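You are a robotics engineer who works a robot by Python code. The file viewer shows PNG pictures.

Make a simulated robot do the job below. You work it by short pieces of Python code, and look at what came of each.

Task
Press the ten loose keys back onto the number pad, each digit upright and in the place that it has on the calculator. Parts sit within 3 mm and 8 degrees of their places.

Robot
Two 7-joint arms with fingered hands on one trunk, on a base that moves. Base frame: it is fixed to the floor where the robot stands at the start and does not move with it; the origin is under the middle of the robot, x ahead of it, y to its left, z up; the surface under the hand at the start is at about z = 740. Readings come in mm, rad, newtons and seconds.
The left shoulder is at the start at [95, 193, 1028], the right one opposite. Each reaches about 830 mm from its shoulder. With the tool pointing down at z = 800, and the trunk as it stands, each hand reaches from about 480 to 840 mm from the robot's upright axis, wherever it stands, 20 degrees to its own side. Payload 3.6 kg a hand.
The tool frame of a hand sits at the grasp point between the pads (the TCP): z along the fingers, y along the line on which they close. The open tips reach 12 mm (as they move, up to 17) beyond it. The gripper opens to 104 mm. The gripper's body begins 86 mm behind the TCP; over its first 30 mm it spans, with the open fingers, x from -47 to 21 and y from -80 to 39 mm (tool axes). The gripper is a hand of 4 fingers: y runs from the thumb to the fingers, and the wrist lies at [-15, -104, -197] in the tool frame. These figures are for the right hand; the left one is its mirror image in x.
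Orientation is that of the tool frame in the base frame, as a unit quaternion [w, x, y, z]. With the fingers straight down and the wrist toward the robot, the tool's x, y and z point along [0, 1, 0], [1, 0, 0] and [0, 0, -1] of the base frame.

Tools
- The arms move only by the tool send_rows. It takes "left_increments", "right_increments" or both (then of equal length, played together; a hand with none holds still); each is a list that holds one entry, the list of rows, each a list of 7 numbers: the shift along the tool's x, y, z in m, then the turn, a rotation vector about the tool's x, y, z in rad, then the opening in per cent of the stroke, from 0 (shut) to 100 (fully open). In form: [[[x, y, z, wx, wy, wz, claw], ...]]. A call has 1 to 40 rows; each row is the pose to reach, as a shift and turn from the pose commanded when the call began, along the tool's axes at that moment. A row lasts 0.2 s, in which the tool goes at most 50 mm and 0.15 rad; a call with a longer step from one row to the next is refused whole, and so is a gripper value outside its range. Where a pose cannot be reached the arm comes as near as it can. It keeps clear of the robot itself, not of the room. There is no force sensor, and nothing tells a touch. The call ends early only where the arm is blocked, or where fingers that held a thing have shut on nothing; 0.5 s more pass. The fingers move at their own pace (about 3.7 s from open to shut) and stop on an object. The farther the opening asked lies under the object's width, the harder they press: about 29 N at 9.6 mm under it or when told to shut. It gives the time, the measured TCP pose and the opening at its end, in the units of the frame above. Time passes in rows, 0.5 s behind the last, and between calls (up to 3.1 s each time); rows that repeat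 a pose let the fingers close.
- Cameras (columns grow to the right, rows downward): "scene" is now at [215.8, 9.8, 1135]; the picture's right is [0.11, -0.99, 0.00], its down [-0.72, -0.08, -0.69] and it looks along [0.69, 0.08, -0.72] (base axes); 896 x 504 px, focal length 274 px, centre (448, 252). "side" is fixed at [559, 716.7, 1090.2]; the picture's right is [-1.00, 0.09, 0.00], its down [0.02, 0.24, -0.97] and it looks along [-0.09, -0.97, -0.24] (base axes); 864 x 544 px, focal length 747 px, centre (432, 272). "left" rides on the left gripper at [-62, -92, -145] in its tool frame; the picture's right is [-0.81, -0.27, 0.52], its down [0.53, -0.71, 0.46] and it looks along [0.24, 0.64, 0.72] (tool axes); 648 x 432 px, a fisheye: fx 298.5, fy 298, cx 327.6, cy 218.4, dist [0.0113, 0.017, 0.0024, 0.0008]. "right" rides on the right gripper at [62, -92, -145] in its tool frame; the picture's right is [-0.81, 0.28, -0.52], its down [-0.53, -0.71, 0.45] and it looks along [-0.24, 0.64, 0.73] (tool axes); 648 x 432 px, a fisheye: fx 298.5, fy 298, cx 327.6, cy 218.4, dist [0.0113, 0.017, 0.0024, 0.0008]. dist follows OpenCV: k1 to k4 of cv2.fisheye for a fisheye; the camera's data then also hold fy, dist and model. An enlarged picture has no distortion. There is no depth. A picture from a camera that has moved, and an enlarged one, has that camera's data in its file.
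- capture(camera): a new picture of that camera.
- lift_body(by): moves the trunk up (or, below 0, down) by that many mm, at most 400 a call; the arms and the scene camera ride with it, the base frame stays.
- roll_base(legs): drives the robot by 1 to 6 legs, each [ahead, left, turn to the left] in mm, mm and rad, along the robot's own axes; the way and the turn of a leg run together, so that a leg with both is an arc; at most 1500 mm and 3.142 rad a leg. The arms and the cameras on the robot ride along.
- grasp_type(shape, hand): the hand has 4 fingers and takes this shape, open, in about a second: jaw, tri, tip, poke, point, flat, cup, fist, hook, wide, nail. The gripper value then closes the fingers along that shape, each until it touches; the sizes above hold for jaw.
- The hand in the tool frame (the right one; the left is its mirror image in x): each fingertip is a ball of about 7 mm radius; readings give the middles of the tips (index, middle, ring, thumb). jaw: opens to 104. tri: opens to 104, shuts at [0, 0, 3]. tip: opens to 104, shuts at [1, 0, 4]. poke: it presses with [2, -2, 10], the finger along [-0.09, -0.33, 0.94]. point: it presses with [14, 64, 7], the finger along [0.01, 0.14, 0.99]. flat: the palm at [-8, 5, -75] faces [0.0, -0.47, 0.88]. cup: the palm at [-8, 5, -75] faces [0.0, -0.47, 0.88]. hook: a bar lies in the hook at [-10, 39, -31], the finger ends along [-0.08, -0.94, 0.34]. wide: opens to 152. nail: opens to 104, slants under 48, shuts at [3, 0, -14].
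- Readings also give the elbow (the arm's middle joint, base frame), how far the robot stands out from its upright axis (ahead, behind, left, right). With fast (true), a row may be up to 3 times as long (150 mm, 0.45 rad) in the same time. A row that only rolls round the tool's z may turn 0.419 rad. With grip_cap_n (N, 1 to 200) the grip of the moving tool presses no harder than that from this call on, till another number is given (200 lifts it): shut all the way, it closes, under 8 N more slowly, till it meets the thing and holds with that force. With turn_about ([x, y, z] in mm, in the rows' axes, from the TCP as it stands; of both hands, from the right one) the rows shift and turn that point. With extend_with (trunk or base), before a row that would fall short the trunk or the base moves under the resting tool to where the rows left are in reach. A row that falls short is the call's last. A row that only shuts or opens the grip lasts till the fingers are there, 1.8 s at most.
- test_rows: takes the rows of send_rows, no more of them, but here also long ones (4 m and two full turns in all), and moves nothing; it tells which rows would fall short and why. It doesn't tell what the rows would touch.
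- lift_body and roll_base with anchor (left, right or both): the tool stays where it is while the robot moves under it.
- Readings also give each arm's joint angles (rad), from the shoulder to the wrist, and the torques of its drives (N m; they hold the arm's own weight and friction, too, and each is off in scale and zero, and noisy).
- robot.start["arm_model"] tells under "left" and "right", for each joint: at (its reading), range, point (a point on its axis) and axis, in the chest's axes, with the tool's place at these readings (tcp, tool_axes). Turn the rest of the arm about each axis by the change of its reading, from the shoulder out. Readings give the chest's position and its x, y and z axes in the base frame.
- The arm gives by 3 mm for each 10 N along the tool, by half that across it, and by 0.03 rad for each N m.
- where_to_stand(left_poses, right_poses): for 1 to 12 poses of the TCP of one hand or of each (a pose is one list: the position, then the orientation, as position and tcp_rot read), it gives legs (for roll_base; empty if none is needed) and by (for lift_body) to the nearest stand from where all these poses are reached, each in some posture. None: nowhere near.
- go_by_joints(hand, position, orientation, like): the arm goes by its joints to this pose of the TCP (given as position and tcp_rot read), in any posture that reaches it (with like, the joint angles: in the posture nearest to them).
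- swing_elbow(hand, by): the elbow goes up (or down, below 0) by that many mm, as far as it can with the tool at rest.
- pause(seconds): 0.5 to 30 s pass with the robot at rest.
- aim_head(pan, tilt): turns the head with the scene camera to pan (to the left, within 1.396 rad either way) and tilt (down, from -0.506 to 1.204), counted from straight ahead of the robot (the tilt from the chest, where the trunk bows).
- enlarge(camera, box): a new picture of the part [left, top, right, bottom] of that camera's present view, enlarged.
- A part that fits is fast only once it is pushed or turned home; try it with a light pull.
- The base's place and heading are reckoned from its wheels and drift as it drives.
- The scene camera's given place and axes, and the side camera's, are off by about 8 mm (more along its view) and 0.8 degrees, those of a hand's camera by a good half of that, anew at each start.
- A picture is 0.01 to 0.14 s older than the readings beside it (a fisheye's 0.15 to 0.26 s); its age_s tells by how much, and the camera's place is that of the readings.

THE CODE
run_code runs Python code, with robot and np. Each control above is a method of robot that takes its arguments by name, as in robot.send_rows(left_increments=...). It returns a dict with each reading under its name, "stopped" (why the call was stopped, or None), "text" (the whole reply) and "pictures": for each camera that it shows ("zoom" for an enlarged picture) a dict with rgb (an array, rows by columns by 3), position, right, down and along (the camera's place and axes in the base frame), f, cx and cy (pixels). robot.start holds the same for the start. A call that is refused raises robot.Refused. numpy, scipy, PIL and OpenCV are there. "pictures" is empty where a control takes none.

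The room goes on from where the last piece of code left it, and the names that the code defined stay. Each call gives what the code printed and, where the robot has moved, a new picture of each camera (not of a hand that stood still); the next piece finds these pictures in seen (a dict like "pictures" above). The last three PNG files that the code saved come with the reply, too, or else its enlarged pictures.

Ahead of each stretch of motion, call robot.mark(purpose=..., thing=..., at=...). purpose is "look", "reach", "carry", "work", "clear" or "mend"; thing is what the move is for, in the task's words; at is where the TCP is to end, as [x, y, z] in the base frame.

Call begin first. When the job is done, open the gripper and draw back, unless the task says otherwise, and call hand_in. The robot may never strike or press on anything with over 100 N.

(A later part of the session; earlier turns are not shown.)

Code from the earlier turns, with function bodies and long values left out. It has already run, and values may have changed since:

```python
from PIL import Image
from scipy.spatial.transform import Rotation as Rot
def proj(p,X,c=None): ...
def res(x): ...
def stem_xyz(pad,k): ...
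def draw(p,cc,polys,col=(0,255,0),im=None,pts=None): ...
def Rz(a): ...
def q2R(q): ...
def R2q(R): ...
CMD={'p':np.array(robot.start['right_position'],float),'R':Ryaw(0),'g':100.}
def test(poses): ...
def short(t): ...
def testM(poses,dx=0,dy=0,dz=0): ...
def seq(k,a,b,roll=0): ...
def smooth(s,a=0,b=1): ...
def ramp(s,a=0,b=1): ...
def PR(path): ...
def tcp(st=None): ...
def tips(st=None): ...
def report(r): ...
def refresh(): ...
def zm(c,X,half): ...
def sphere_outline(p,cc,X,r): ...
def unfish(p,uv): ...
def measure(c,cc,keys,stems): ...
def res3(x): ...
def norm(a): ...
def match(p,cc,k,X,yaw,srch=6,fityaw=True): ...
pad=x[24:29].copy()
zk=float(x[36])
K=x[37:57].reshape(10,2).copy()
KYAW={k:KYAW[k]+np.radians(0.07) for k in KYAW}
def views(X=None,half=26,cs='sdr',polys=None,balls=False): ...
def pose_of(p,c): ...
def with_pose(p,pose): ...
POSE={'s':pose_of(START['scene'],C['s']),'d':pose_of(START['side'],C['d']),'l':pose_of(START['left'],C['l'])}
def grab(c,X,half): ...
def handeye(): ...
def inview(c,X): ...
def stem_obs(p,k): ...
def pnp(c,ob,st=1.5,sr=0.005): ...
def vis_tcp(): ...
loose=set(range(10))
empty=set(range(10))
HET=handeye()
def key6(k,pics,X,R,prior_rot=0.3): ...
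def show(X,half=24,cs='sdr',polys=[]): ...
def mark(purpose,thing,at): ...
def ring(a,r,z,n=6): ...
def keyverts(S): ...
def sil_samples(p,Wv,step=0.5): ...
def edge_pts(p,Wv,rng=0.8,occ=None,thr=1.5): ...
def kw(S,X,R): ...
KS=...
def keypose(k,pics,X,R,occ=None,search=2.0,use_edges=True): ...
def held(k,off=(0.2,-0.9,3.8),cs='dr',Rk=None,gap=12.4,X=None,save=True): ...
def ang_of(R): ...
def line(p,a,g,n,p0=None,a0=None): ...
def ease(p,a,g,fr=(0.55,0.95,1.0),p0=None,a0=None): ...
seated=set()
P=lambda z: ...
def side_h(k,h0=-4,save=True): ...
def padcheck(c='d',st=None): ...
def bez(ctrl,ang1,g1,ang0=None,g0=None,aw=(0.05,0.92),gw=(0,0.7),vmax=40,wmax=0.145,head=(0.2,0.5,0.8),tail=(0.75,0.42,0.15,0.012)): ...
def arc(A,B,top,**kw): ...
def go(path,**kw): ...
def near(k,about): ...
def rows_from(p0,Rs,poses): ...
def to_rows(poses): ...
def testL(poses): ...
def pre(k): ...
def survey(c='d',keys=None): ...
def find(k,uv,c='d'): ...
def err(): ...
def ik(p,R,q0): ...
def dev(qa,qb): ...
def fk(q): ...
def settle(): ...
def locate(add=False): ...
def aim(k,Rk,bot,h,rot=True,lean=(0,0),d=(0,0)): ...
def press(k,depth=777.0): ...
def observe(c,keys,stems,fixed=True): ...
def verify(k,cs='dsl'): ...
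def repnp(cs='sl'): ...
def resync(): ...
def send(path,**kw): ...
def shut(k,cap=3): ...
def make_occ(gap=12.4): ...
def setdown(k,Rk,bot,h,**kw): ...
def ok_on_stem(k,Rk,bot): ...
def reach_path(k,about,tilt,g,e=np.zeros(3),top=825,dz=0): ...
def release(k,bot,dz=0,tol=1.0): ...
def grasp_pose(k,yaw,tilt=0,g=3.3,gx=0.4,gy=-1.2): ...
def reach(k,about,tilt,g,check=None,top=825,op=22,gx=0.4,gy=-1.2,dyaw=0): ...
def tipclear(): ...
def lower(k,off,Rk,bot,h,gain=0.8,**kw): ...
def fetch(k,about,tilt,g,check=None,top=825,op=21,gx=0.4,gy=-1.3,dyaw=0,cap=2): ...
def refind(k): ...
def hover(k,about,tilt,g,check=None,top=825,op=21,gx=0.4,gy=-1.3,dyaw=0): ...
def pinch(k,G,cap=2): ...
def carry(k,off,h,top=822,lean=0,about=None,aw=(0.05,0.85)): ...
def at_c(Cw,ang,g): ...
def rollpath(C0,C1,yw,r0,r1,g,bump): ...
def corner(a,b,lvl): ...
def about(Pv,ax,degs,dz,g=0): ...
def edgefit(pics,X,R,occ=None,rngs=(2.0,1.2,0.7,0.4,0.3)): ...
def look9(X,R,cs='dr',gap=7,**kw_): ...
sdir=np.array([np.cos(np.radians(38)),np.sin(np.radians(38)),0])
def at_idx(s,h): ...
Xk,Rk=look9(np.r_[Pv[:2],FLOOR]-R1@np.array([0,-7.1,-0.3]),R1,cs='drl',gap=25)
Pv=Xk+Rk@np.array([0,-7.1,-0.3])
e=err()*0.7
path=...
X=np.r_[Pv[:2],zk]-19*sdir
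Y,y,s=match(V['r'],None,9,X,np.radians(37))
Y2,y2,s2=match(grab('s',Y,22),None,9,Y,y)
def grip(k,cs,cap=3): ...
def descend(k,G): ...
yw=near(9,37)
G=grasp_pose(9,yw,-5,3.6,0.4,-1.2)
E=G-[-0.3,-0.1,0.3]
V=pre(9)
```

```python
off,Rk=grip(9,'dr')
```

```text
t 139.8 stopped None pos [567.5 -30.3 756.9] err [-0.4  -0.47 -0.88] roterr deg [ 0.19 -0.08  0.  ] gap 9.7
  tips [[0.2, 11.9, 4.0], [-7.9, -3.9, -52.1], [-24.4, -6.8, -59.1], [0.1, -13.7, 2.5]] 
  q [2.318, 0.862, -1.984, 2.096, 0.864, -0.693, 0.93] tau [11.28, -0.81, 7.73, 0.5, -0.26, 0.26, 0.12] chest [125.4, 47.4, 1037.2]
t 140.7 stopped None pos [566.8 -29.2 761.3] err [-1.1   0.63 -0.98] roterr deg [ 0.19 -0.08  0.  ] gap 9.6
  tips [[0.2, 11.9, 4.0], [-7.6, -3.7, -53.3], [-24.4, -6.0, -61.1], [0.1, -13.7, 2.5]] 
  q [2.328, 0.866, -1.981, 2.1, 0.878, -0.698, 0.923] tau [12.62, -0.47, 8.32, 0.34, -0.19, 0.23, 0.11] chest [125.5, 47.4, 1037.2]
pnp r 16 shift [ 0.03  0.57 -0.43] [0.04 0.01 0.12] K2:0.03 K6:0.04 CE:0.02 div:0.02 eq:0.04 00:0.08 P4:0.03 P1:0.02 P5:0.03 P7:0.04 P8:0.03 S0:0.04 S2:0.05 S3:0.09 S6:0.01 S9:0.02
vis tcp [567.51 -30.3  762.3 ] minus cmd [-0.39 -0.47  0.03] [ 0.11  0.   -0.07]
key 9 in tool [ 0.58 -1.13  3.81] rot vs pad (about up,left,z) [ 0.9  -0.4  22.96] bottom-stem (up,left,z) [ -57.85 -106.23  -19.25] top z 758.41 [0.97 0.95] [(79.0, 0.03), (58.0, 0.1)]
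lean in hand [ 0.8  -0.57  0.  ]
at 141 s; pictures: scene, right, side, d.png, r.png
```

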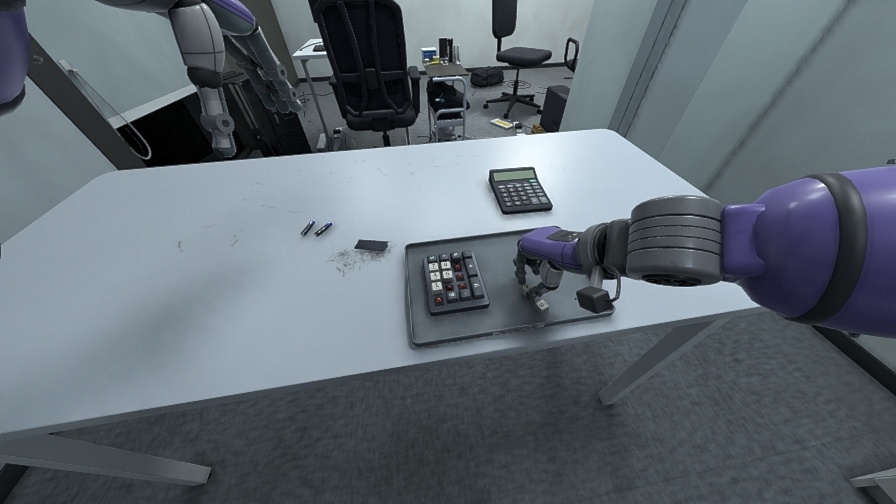

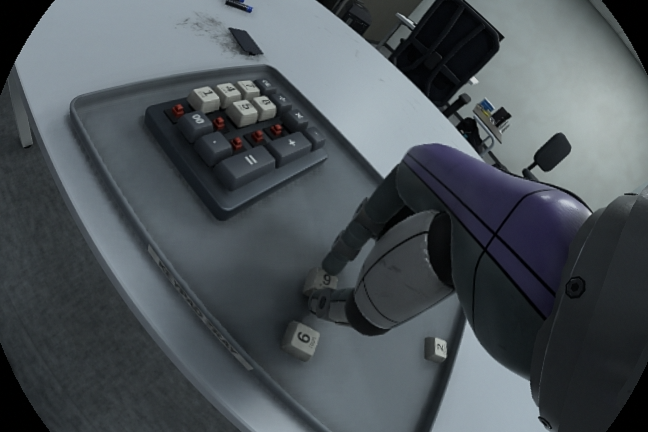

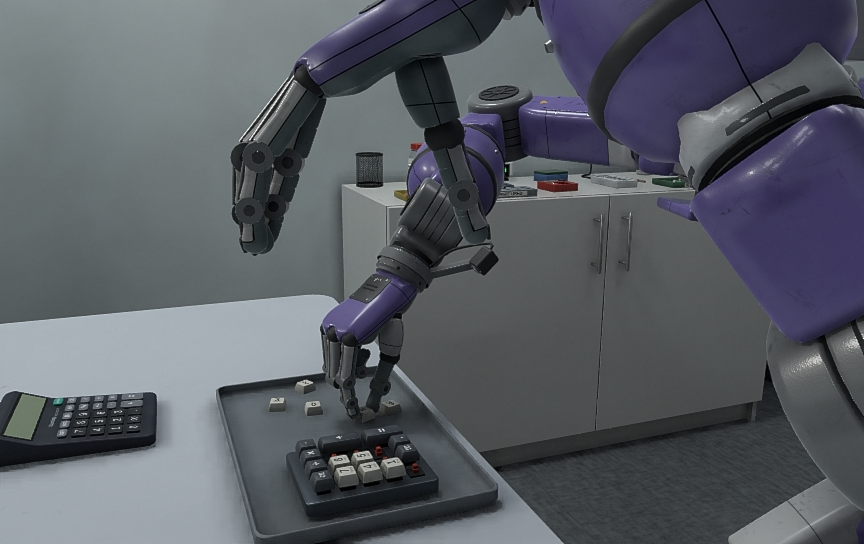

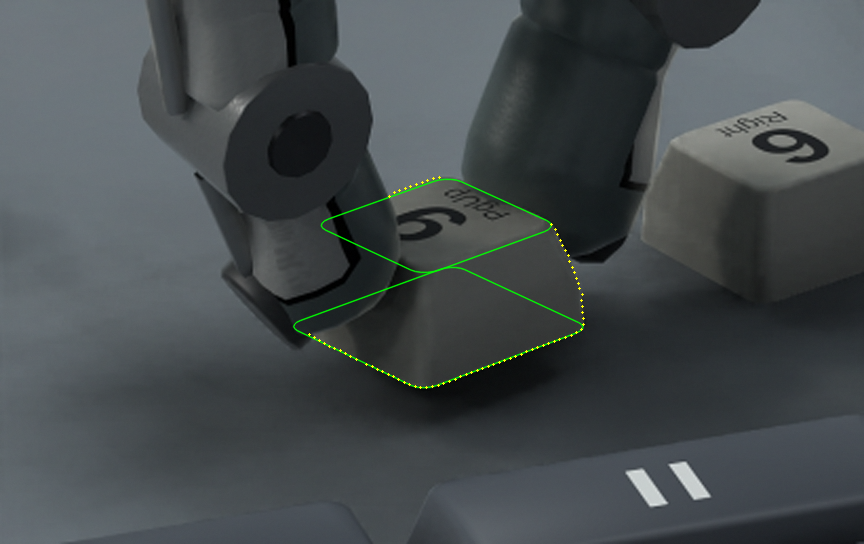

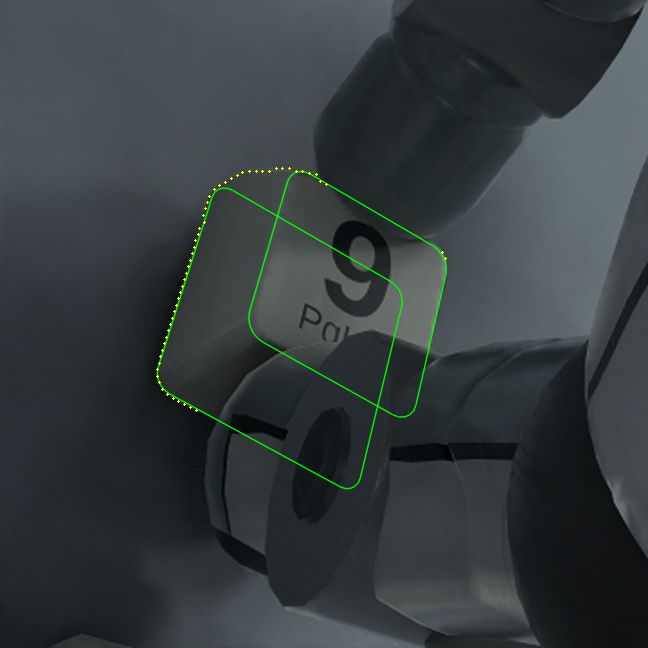

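```python
import inspect
EPAD=np.array([0.35,0.9,-0.3]);CS='dr'
print(stem_xyz(pad,9))
X,Rk,bot=carry(9,off,4.8,top=812,lean=4)
```

```text
[592.19  88.04 767.75]
t 143.5 stopped None pos [591.5  86.4 787.5] err [-0.33 -0.14  0.82] roterr deg [ 0.17  0.27 -0.13] gap 8.8
  tips [[0.2, 11.9, 4.0], [-7.6, -3.7, -53.3], [-24.4, -6.0, -61.1], [0.1, -13.7, 2.5]] 
  q [2.265, 0.408, -1.836, 1.981, 0.691, -1.215, 1.574] tau [13.95, -0.61, 8.36, 0.06, -0.8, -0.16, 0.15] chest [124.9, 48.0, 1039.8]
pnp r 14 shift [ 1.41 -0.71 -0.22] [-0.2  -0.19  0.25] K0:0.01 K2:0.02 K3:0.01 eq:0.10 00:0.05 P4:0.02 P1:0.03 P5:0.04 P7:0.03 P8:0.01 S0:0.09 S2:0.07 S3:0.02 S6:0.08
vis tcp [591.86  86.12 787.31] minus cmd [ 0.04 -0.42  0.63] [ 0.21  0.27 -0.16]
key 9 in tool [ 0.49 -0.57  4.12] rot vs pad (about up,left,z) [ 0.77 -4.65 -1.53] bottom-stem (up,left,z) [ 0.03 -1.12  5.52] top z 783.15 [0.98 0.96] [(87.0, 0.03), (57.0, 0.14)]
index, thumb above key tops [3.52, -1.13]
at 144 s; pictures: scene, right, side, d.png, r.png
```

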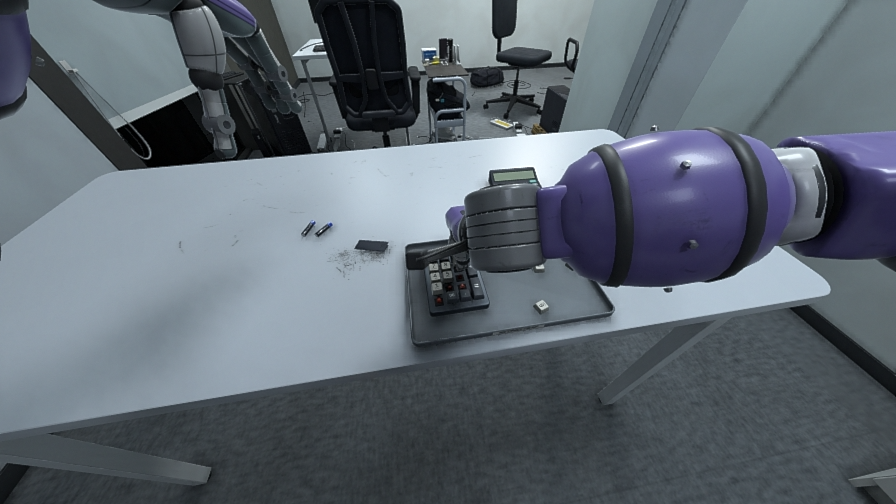

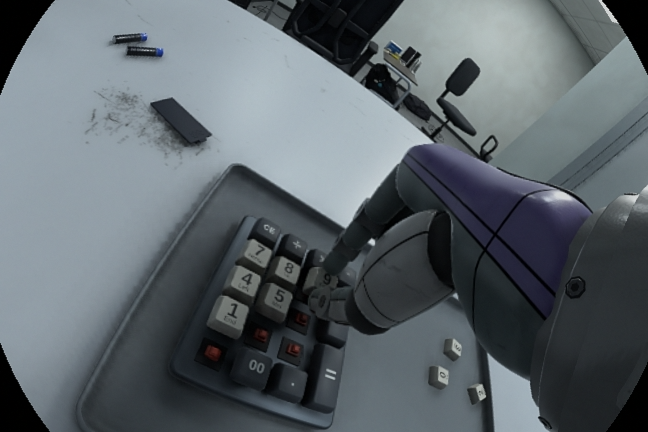

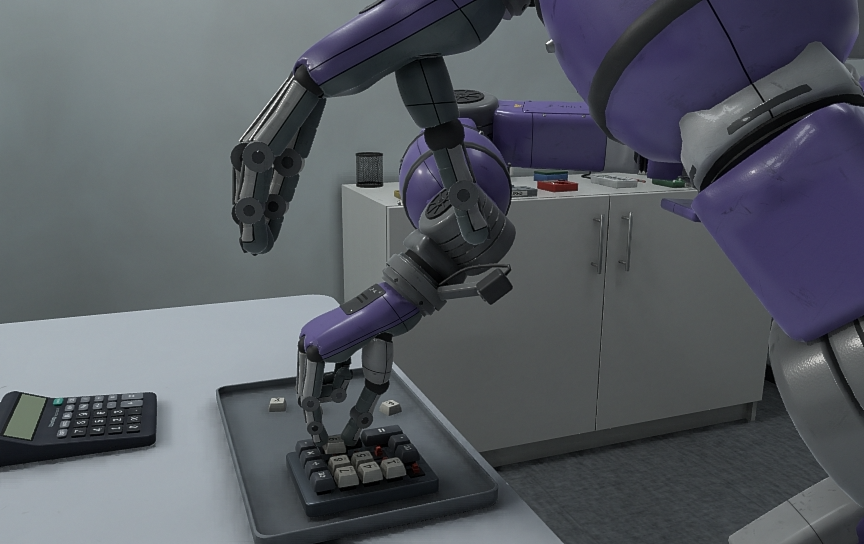

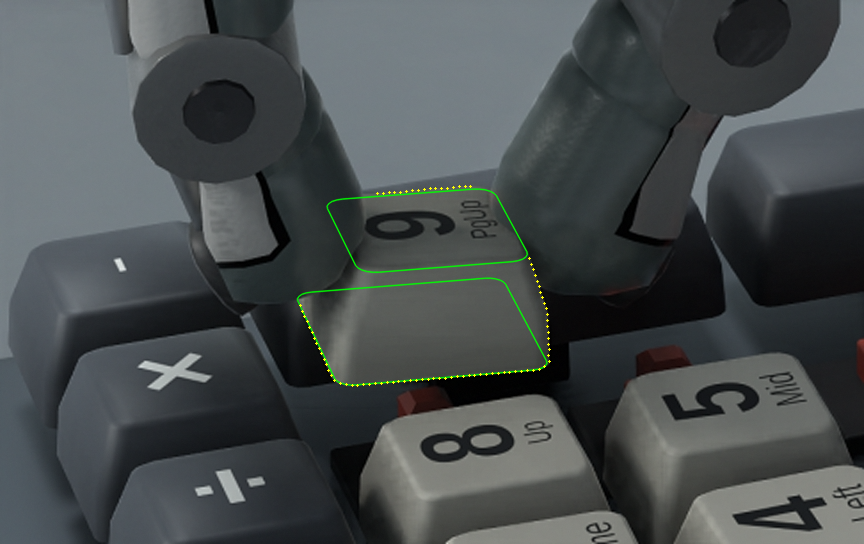

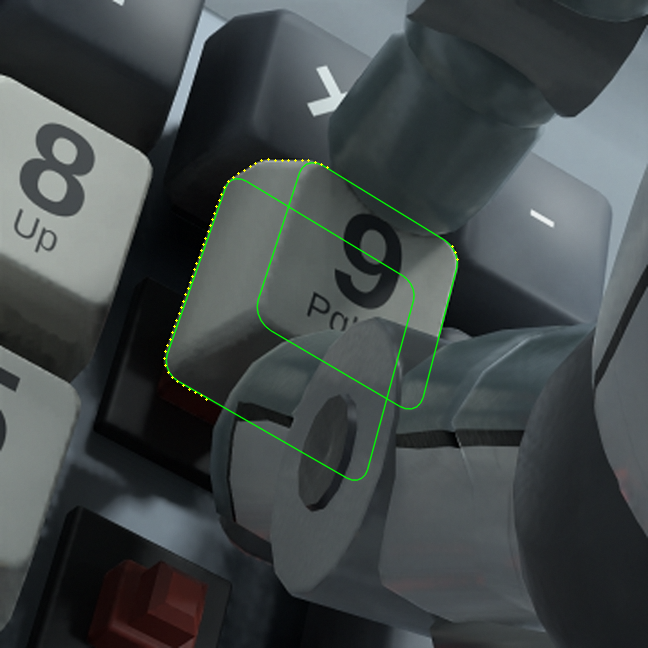

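```python
p,R=vis_tcp();off=R.T@(X-p)
X,Rk,bot=lower(9,off,Rk,bot,2.8,rot=False)
```

```text
correction [-0.28  0.86 -2.72] [0. 0. 0.]
t 144.9 stopped None pos [590.3  87.3 783.7] err [-1.25 -0.1  -0.26] roterr deg [ 0.17  0.27 -0.13] gap 8.8
  tips [[0.2, 11.9, 4.0], [-7.6, -3.7, -53.3], [-24.4, -6.0, -61.1], [0.1, -13.7, 2.5]] 
  q [2.257, 0.403, -1.84, 1.977, 0.681, -1.215, 1.576] tau [14.41, -0.47, 8.34, 0.5, -0.57, -0.18, 0.14] chest [124.7, 48.0, 1039.9]
pnp r 14 shift [ 1.03 -0.49  0.04] [-0.25 -0.22  0.22] K0:0.02 K2:0.03 K3:0.02 eq:0.09 00:0.10 P4:0.03 P1:0.05 P5:0.01 P7:0.03 P8:0.02 S0:0.10 S2:0.14 S3:0.01 S6:0.13
vis tcp [591.41  87.06 783.98] minus cmd [-0.14 -0.33  0.02] [ 0.18  0.32 -0.15]
key 9 in tool [ 0.45 -0.54  4.06] rot vs pad (about up,left,z) [ 0.9  -4.75 -1.28] bottom-stem (up,left,z) [-0.1  -0.11  2.26] top z 779.89 [0.97 0.96] [(54.0, 0.08), (57.0, 0.15)]
index, thumb above key tops [0.18, -4.43]
at 145 s; pictures: scene, right, side, d.png, r.png
```

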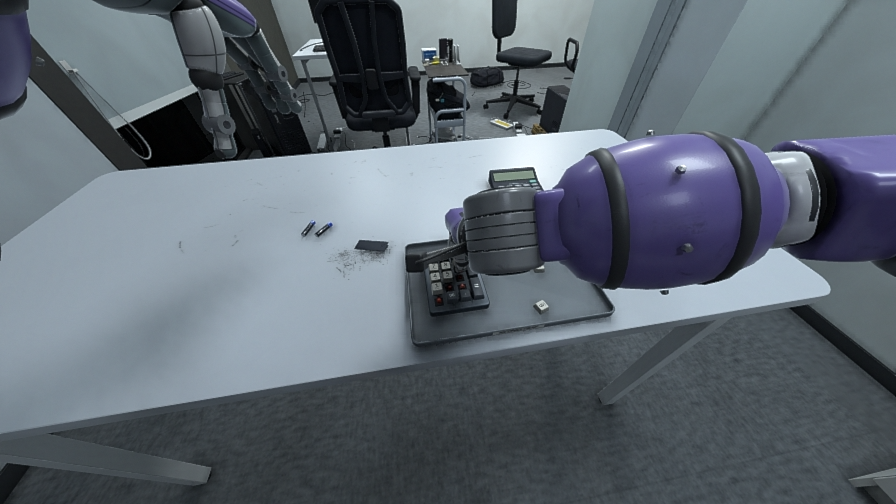

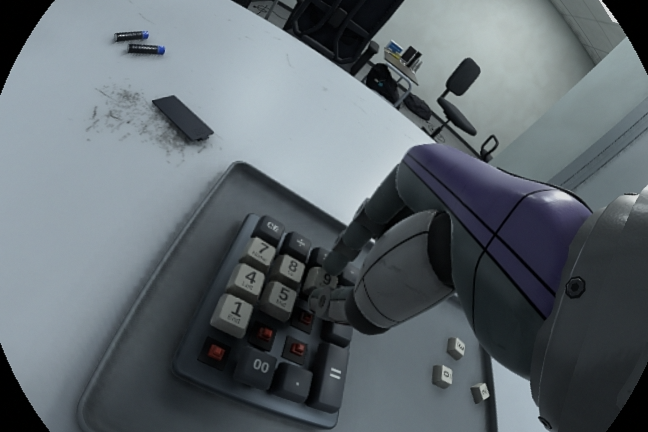

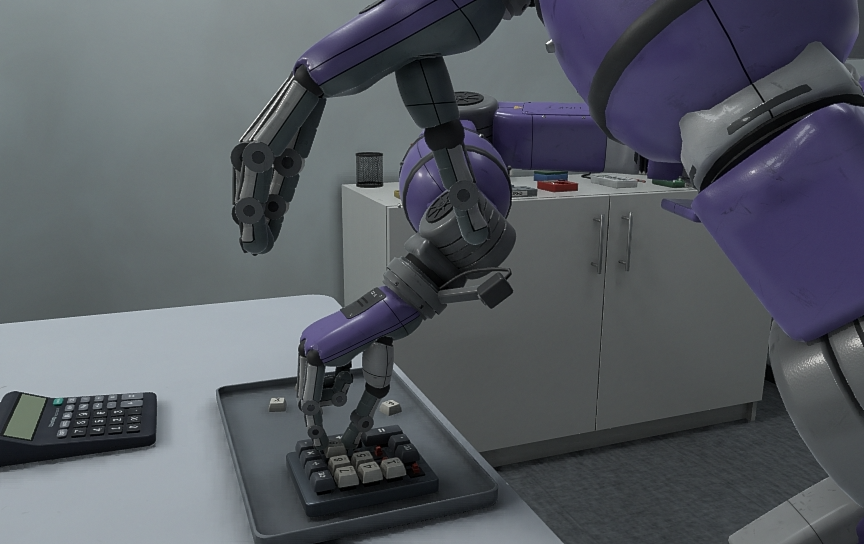

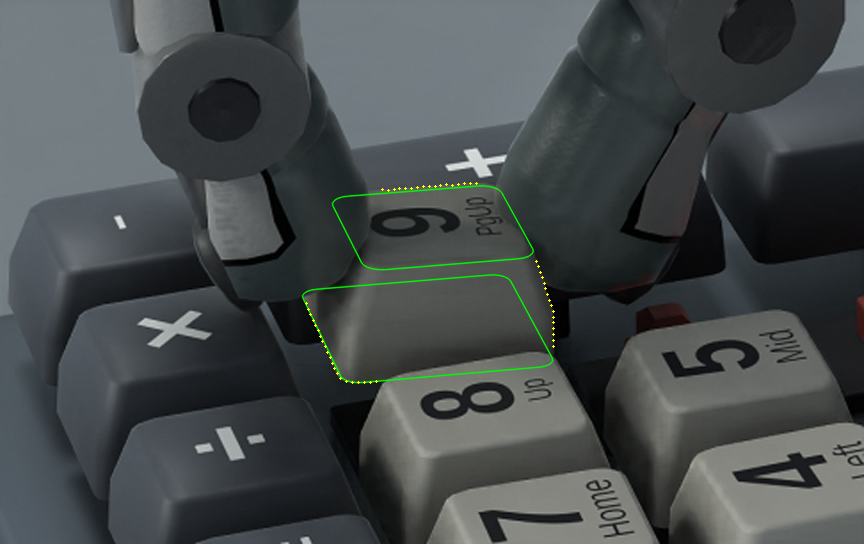

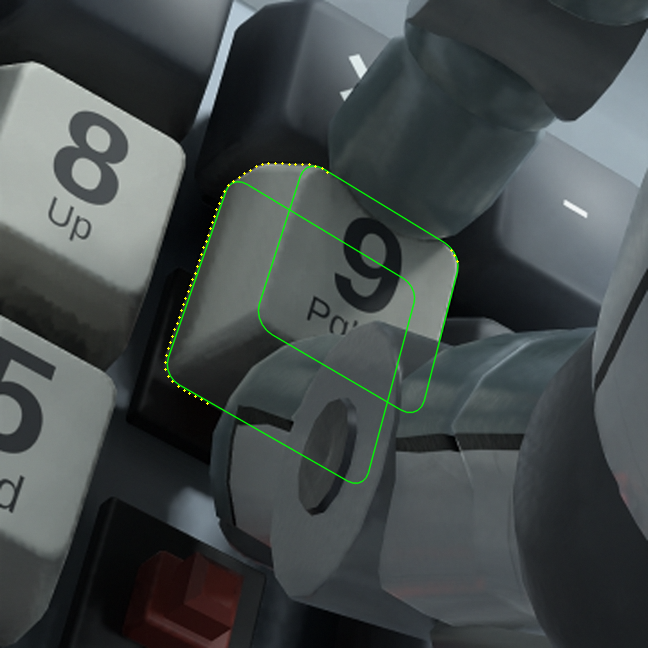

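```python
X,Rk,bot=release(9,bot,tol=0.8)
if ok_on_stem(9,Rk,bot):
    press(9); print('pressed')
else: print('NOT on stem')
```

```text
t 146.9 stopped None pos [590.4  87.3 784. ] err [-1.15 -0.1   0.04] roterr deg [ 0.17  0.27 -0.13] gap 16.8
  tips [[0.7, 18.0, 4.7], [-7.7, -4.8, -48.8], [-25.8, -7.3, -54.7], [0.1, -17.8, 1.9]] 
  q [2.257, 0.405, -1.838, 1.979, 0.681, -1.215, 1.576] tau [14.21, -0.67, 8.26, 0.15, -0.73, -0.08, 0.12] chest [124.8, 48.0, 1039.8]
pnp r 13 shift [ 1.18 -0.51  0.02] [-0.24 -0.22  0.23] K0:0.03 K2:0.03 K3:0.03 eq:0.06 00:0.07 P4:0.02 P1:0.07 P5:0.02 P7:0.02 P8:0.01 S0:0.12 S2:0.16 S3:0.03
vis tcp [591.5   86.98 784.11] minus cmd [-0.05 -0.41  0.16] [ 0.19  0.31 -0.15]
key 9 in tool [ 0.54 -0.31  8.96] rot vs pad (about up,left,z) [ 0.85 -0.3   2.29] bottom-stem (up,left,z) [ 0.15 -0.12 -2.45] top z 775.22 [0.97 0.93] [(86.0, 0.07), (89.0, 0.11)]
t 149.8 stopped None pos [593.8  88.2 781. ] err [-0.12 -0.22  4.  ] roterr deg [-0.14 -0.18 -0.22] gap 0.1
  tips [[1.6, 4.2, 4.0], [-8.7, -3.9, -51.2], [-25.1, -7.1, -59.1], [-0.8, -6.7, 3.9]] 
  q [2.272, 0.37, -1.805, 1.852, 0.918, -1.173, 1.4] tau [11.4, -0.36, 5.6, -0.21, -0.07, -0.13, 0.06] chest [123.1, 46.7, 1040.2]
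pressed: bottom edge -0.78
pressed
at 150 s; pictures: scene, right, side, r.png, d.png
```

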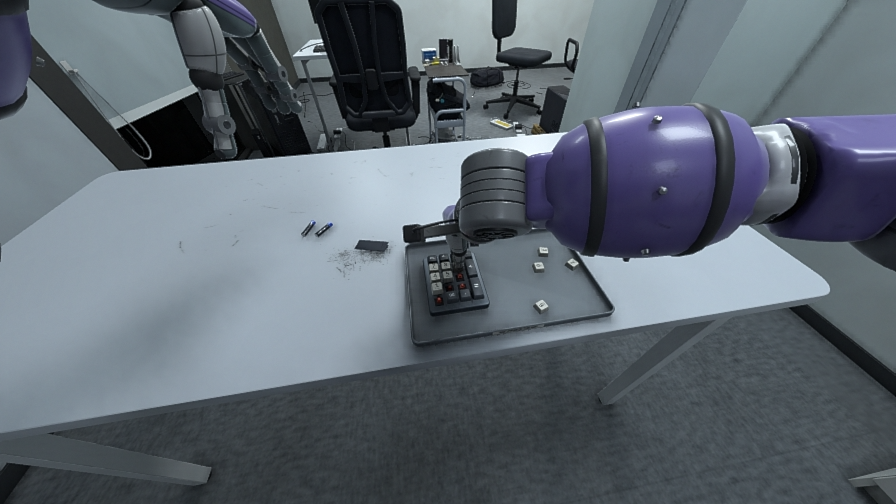

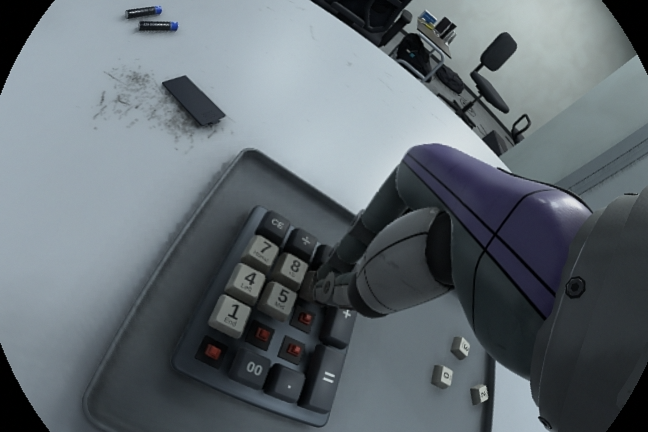

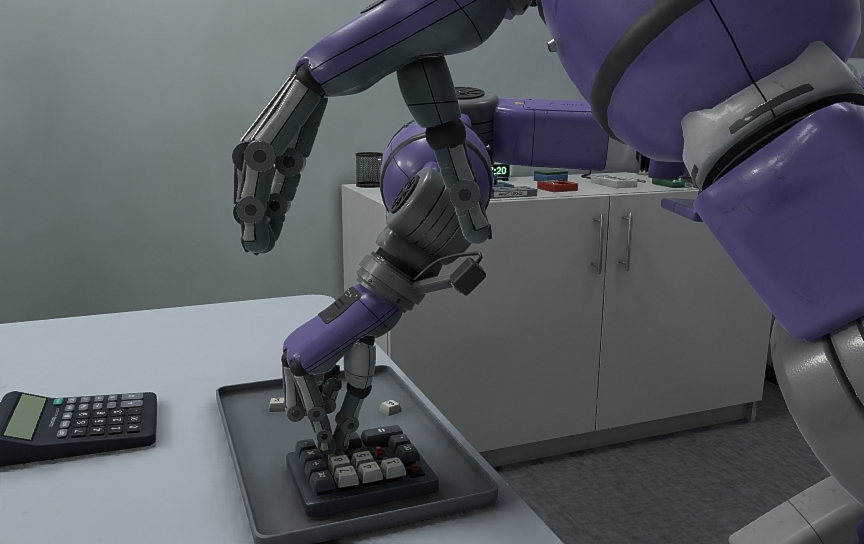

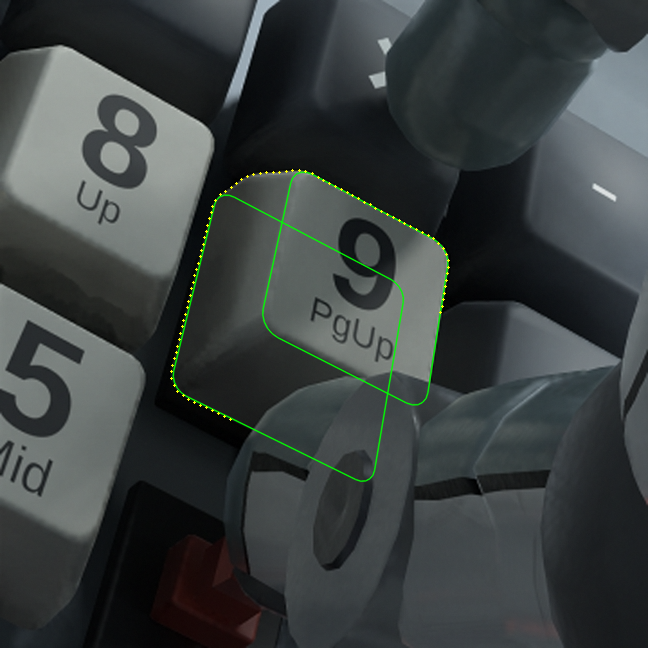

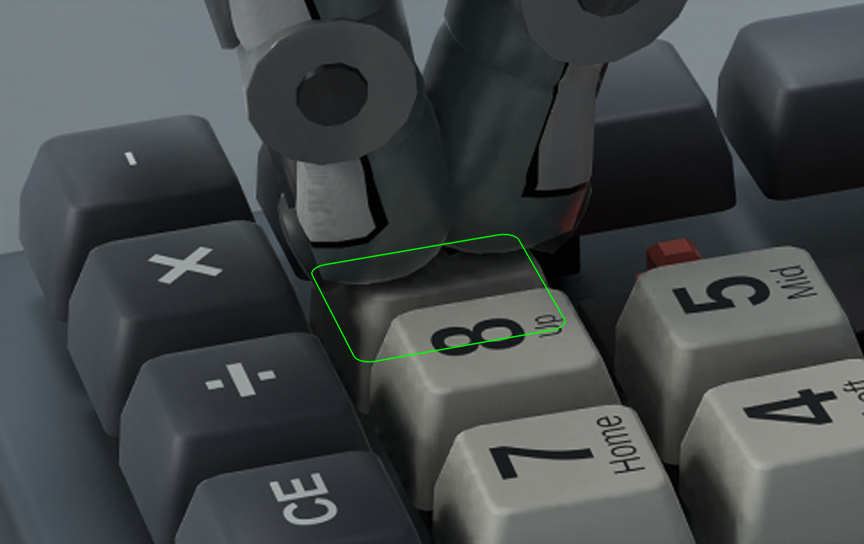

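```python
seated.add(9)
print(near(6,124.8),K[6],np.degrees(KYAW[6]))
G=hover(6,124.8,-5,3.6,check=9,op=21,top=818)
```

```text
124.9233364551819 [536.77 -53.12] 124.9233364551819
t 153.9 stopped None pos [536.  -51.8 772. ] err [-0.54  0.29 -1.09] roterr deg [-0.1   0.08  0.03] gap 20.3
  tips [[-0.1, 17.4, 4.3], [-9.3, -4.1, -47.7], [-24.9, -6.8, -55.2], [0.0, -20.1, 2.8]] 
  q [2.066, 0.703, -1.571, 1.484, 2.21, -1.381, -1.506] tau [14.78, 0.48, 8.26, 1.21, 0.63, -0.08, 0.22] chest [124.4, 47.6, 1039.9]
pnp r 1 shift [-1.28 -0.36  0.51] [ 0.08 -0.14  0.08] K0:0.00
vis tcp [535.01 -52.68 772.07] minus cmd [-1.53 -0.6  -1.02] [-0.09  0.14  0.06]
pnp s 8 shift [0.12 0.12 0.46] [-0.03 -0.01  0.01] CE:0.03 div:0.03 eq:0.07 00:0.04 S0:0.01 S2:0.02 S3:0.08 S6:0.07
pnp l 12 shift [ 0.66  0.89 -0.63] [ 0.09 -0.11 -0.08] K0:0.03 K2:0.01 K3:0.05 CE:0.02 div:0.02 mul:0.06 eq:0.12 00:0.09 S0:0.15 S2:0.04 S3:0.03 S6:0.02
key 9 off seat (up,left,z) [ 0.01 -0.15 -0.02] yaw 1.9 ray miss [0.01 0.03 0.03] [0.97 0.99 1.   0.2 ]
refind 6 d [0.02 0.05] -0.1 0.985
at 154 s; pictures: scene, right, side, 2104_zoom.png, 2105_zoom.png, 2106_zoom.png
```

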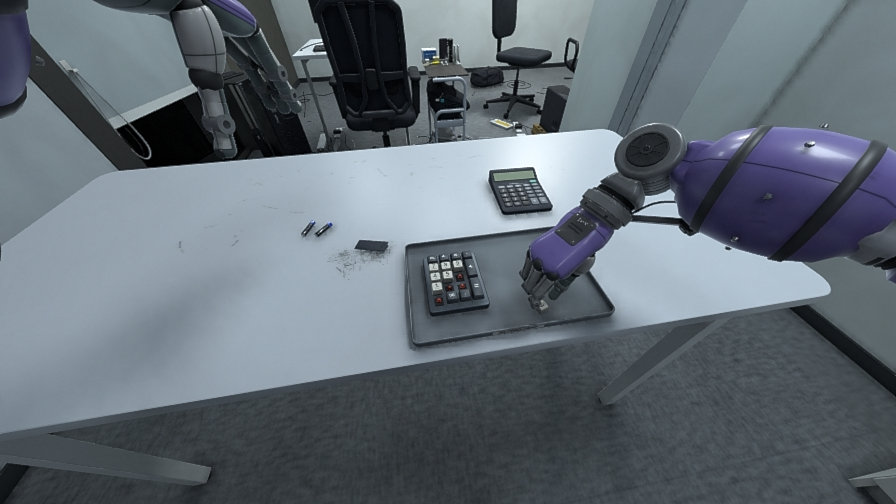

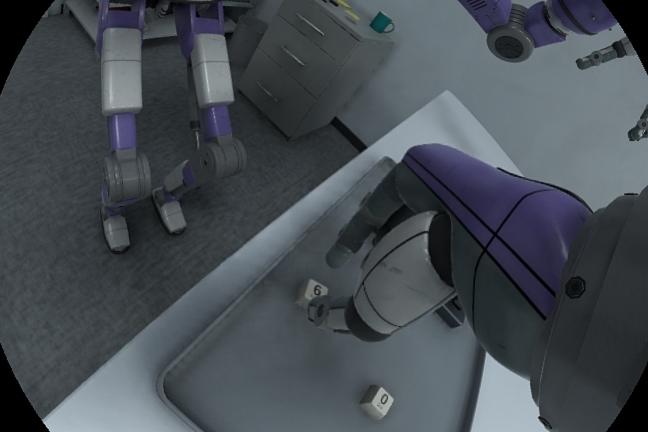

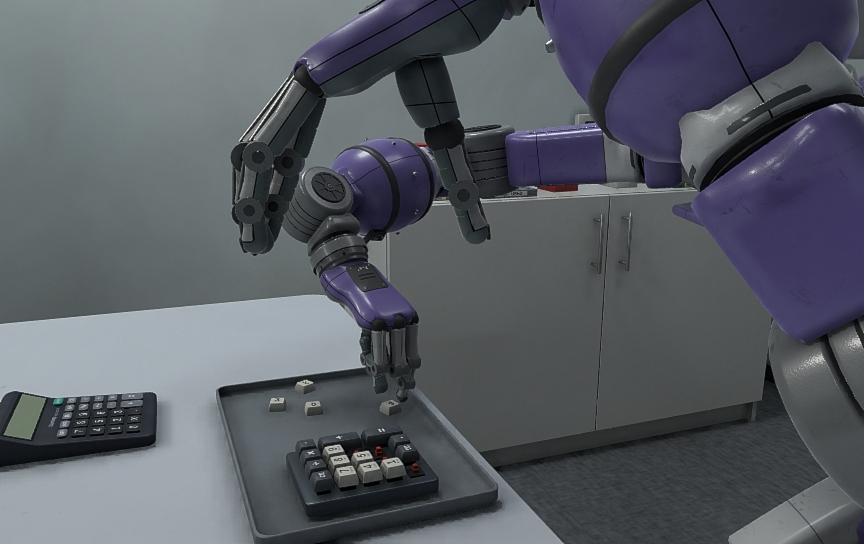

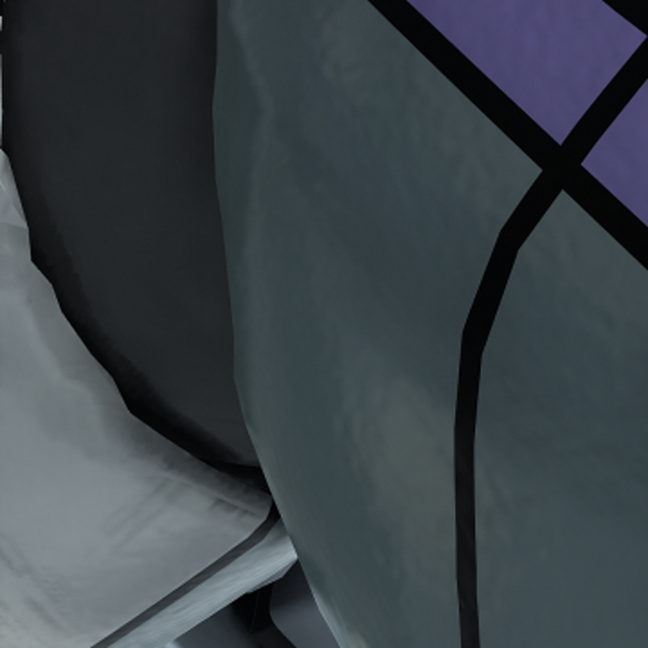

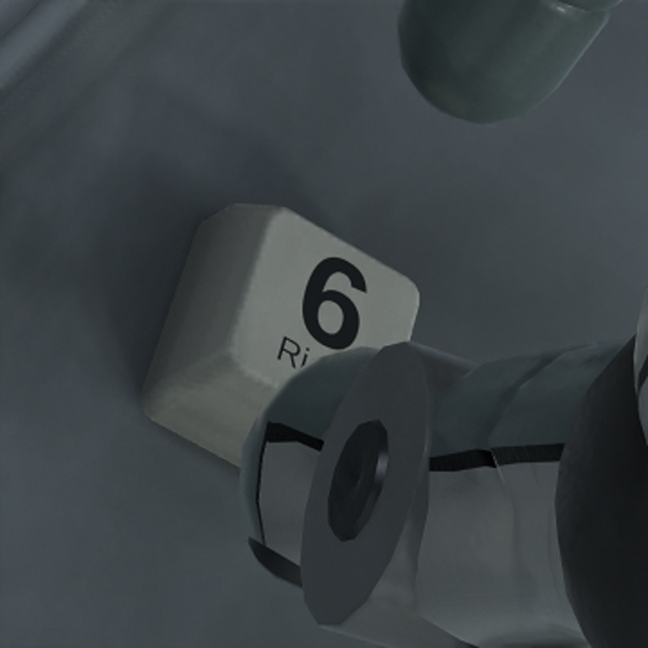

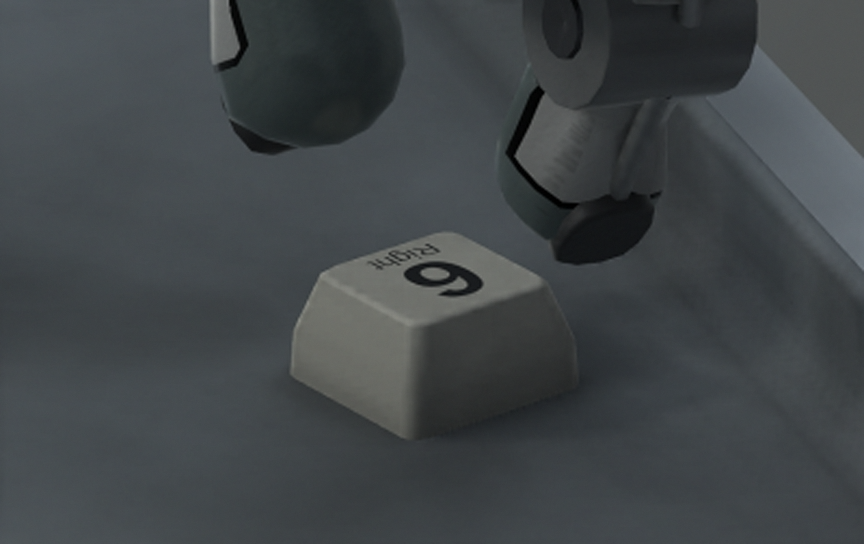

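```python
def locate2(k,gap=21):
    POSE['r']=(CMD['p']+CMD['R']@HET[0],CMD['R']@HET[1])
    ob=observe('r',sorted(loose),sorted(empty))
    X0=np.r_[K[k],zk]
    if not any(o[0]=='K%d'%k for o in ob):
        p=grab('r',X0-[0,0,3],22)
        X,Rk,sc,ee,E=keypose(k,[p],X0,Rz(KYAW[k]),make_occ(gap));print('own key',sc,ee,X-X0)
        Wv=kw(KS,X,Rk);Image.fromarray(draw(p,None,[Wv[24:48],Wv[72:]],pts=E[0])).save('r.png')
        if sc and sc[0]>0.85: ob.append(('K%d'%k,p,X0,proj(p,X)))
    pnp('r',ob)
    p,R=vis_tcp();print('vis tcp',p,'minus cmd',p-CMD['p'],np.degrees(Rot.from_matrix(R@CMD['R'].T).as_rotvec()),'key in tool',R.T@(X0-p))
locate2(6)
```

```text
own key [np.float64(0.96)] [(91, np.float64(0.03))] [1.94 0.45 0.91]
pnp r 2 shift [-1.32 -0.92 -0.2 ] [ 0.08 -0.09  0.2 ] K0:0.00 K6:0.00
vis tcp [534.68 -53.03 772.85] minus cmd [-1.86 -0.95 -0.24] [-0.07  0.22 -0.04] key in tool [-1.74 -2.89 18.27]
at 154 s; pictures: r.png
```

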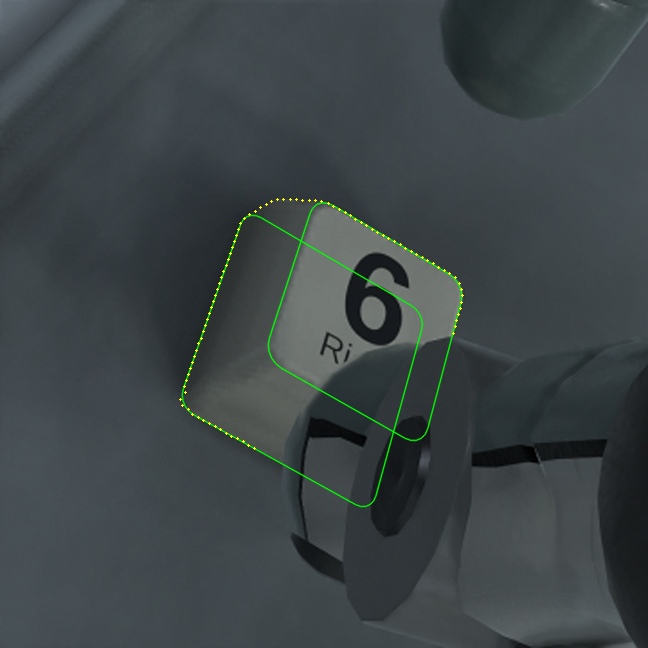

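```python
def descend2(k,G,dz=0.2,gap=21):
    E=G-np.r_[err()[:2]*0.8,dz]
    r=go(ease(E,CMD['ang'],CMD['g'],(0.4,0.85,1)));settle();locate2(k,gap);p,R=vis_tcp();o=R.T@(np.r_[K[k],zk]-p);return o
o=descend2(6,G);print(o)
repnp('s')
for c in 'sd': Image.fromarray(grab(c,np.r_[K[6],zk],28)['rgb']).save(c+'.png')
```

```text
t 155.2 stopped None pos [536.  -51.  757.3] err [-2.03  0.33 -0.59] roterr deg [ 0.01  0.12 -0.08] gap 20.3
  tips [[-0.1, 17.4, 4.3], [-9.3, -4.1, -47.7], [-24.9, -6.8, -55.2], [-0.4, -17.8, 2.3]] 
  q [2.039, 0.695, -1.573, 1.464, 2.194, -1.367, -1.525] tau [13.88, -0.49, 7.71, 0.58, 0.35, -0.25, 0.09] chest [124.2, 47.6, 1039.9]
pnp r 2 shift [-1.19 -1.24 -0.81] [ 0.07 -0.06  0.17] K0:0.01 K6:0.01
vis tcp [536.19 -52.49 758.33] minus cmd [-1.84 -1.16  0.45] [-0.05  0.19 -0.04] key in tool [-0.13 -1.2   3.86]
[-0.13 -1.2   3.86]
pnp s 8 shift [ 0.04  0.05 -0.06] [ 0.01 -0.01  0.  ] CE:0.02 div:0.03 eq:0.07 00:0.04 S0:0.00 S2:0.02 S3:0.07 S6:0.06
at 156 s; pictures: scene, right, side, s.png, d.png
```

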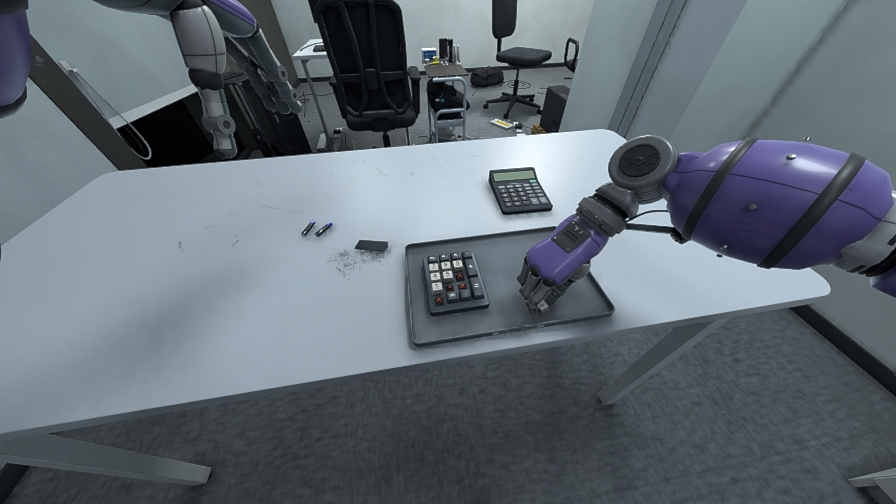

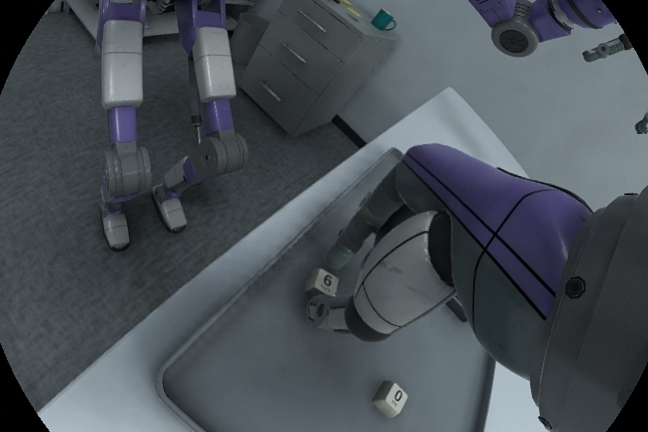

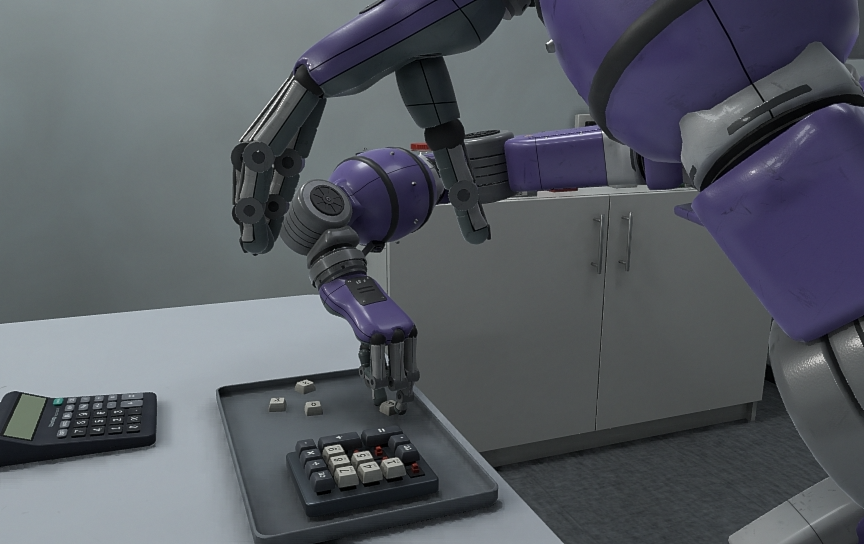

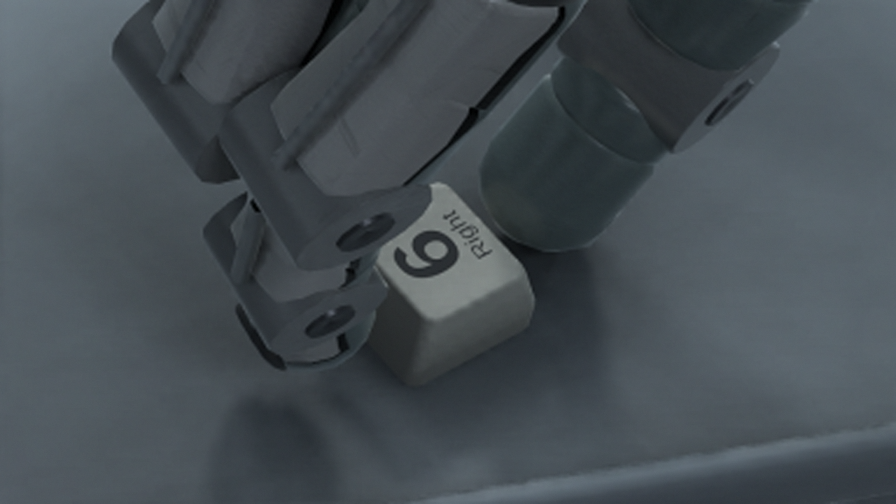

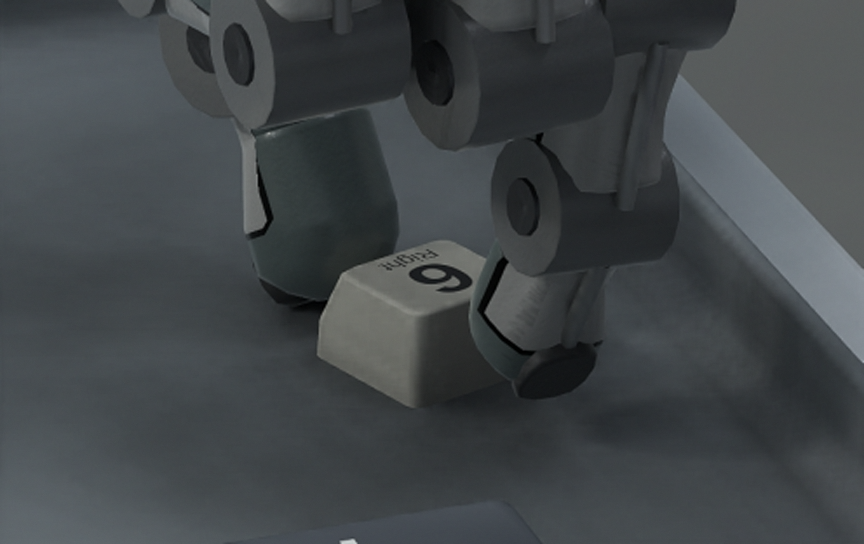

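```python
off,Rk=grip(6,'dr');print(off)
```

```text
t 156.8 stopped None pos [535.9 -51.2 757.3] err [-2.13  0.13 -0.59] roterr deg [-0.02  0.22  0.03] gap 8.2
  tips [[2.0, 12.5, 5.2], [-8.4, -3.1, -51.5], [-25.5, -6.9, -59.2], [-0.3, -12.2, 2.7]] 
  q [2.039, 0.695, -1.573, 1.464, 2.194, -1.368, -1.525] tau [14.68, 0.2, 7.54, 1.07, 0.58, -0.19, 0.14] chest [124.1, 47.6, 1039.9]
t 157.5 stopped None pos [537.4 -51.5 761.7] err [-0.63 -0.17 -0.69] roterr deg [-0.02  0.22  0.03] gap 7.8
  tips [[2.0, 12.5, 5.2], [-8.3, -3.4, -51.9], [-25.6, -6.0, -61.4], [-0.3, -12.2, 2.7]] 
  q [2.044, 0.696, -1.567, 1.47, 2.194, -1.372, -1.52] tau [14.93, 0.39, 8.07, 0.93, 0.69, -0.19, 0.17] chest [124.3, 47.6, 1039.9]
pnp r 1 shift [-1.51 -0.18  0.47] [ 0.05 -0.15  0.09] K0:0.00
vis tcp [536.55 -52.21 761.12] minus cmd [-1.47 -0.88 -1.27] [-0.12  0.14  0.05]
key 6 in tool [ 0.6  -0.79  3.82] rot vs pad (about up,left,z) [ -2.39  -0.37 110.75] bottom-stem (up,left,z) [ -71.9  -119.75  -20.41] top z 757.25 [0.96 0.77] [(68.0, 0.09), (58.0, 0.02)]
lean in hand [-1.41  1.5   0.02]
[ 0.6  -0.79  3.82]
at 158 s; pictures: scene, right, side, d.png, r.png
```

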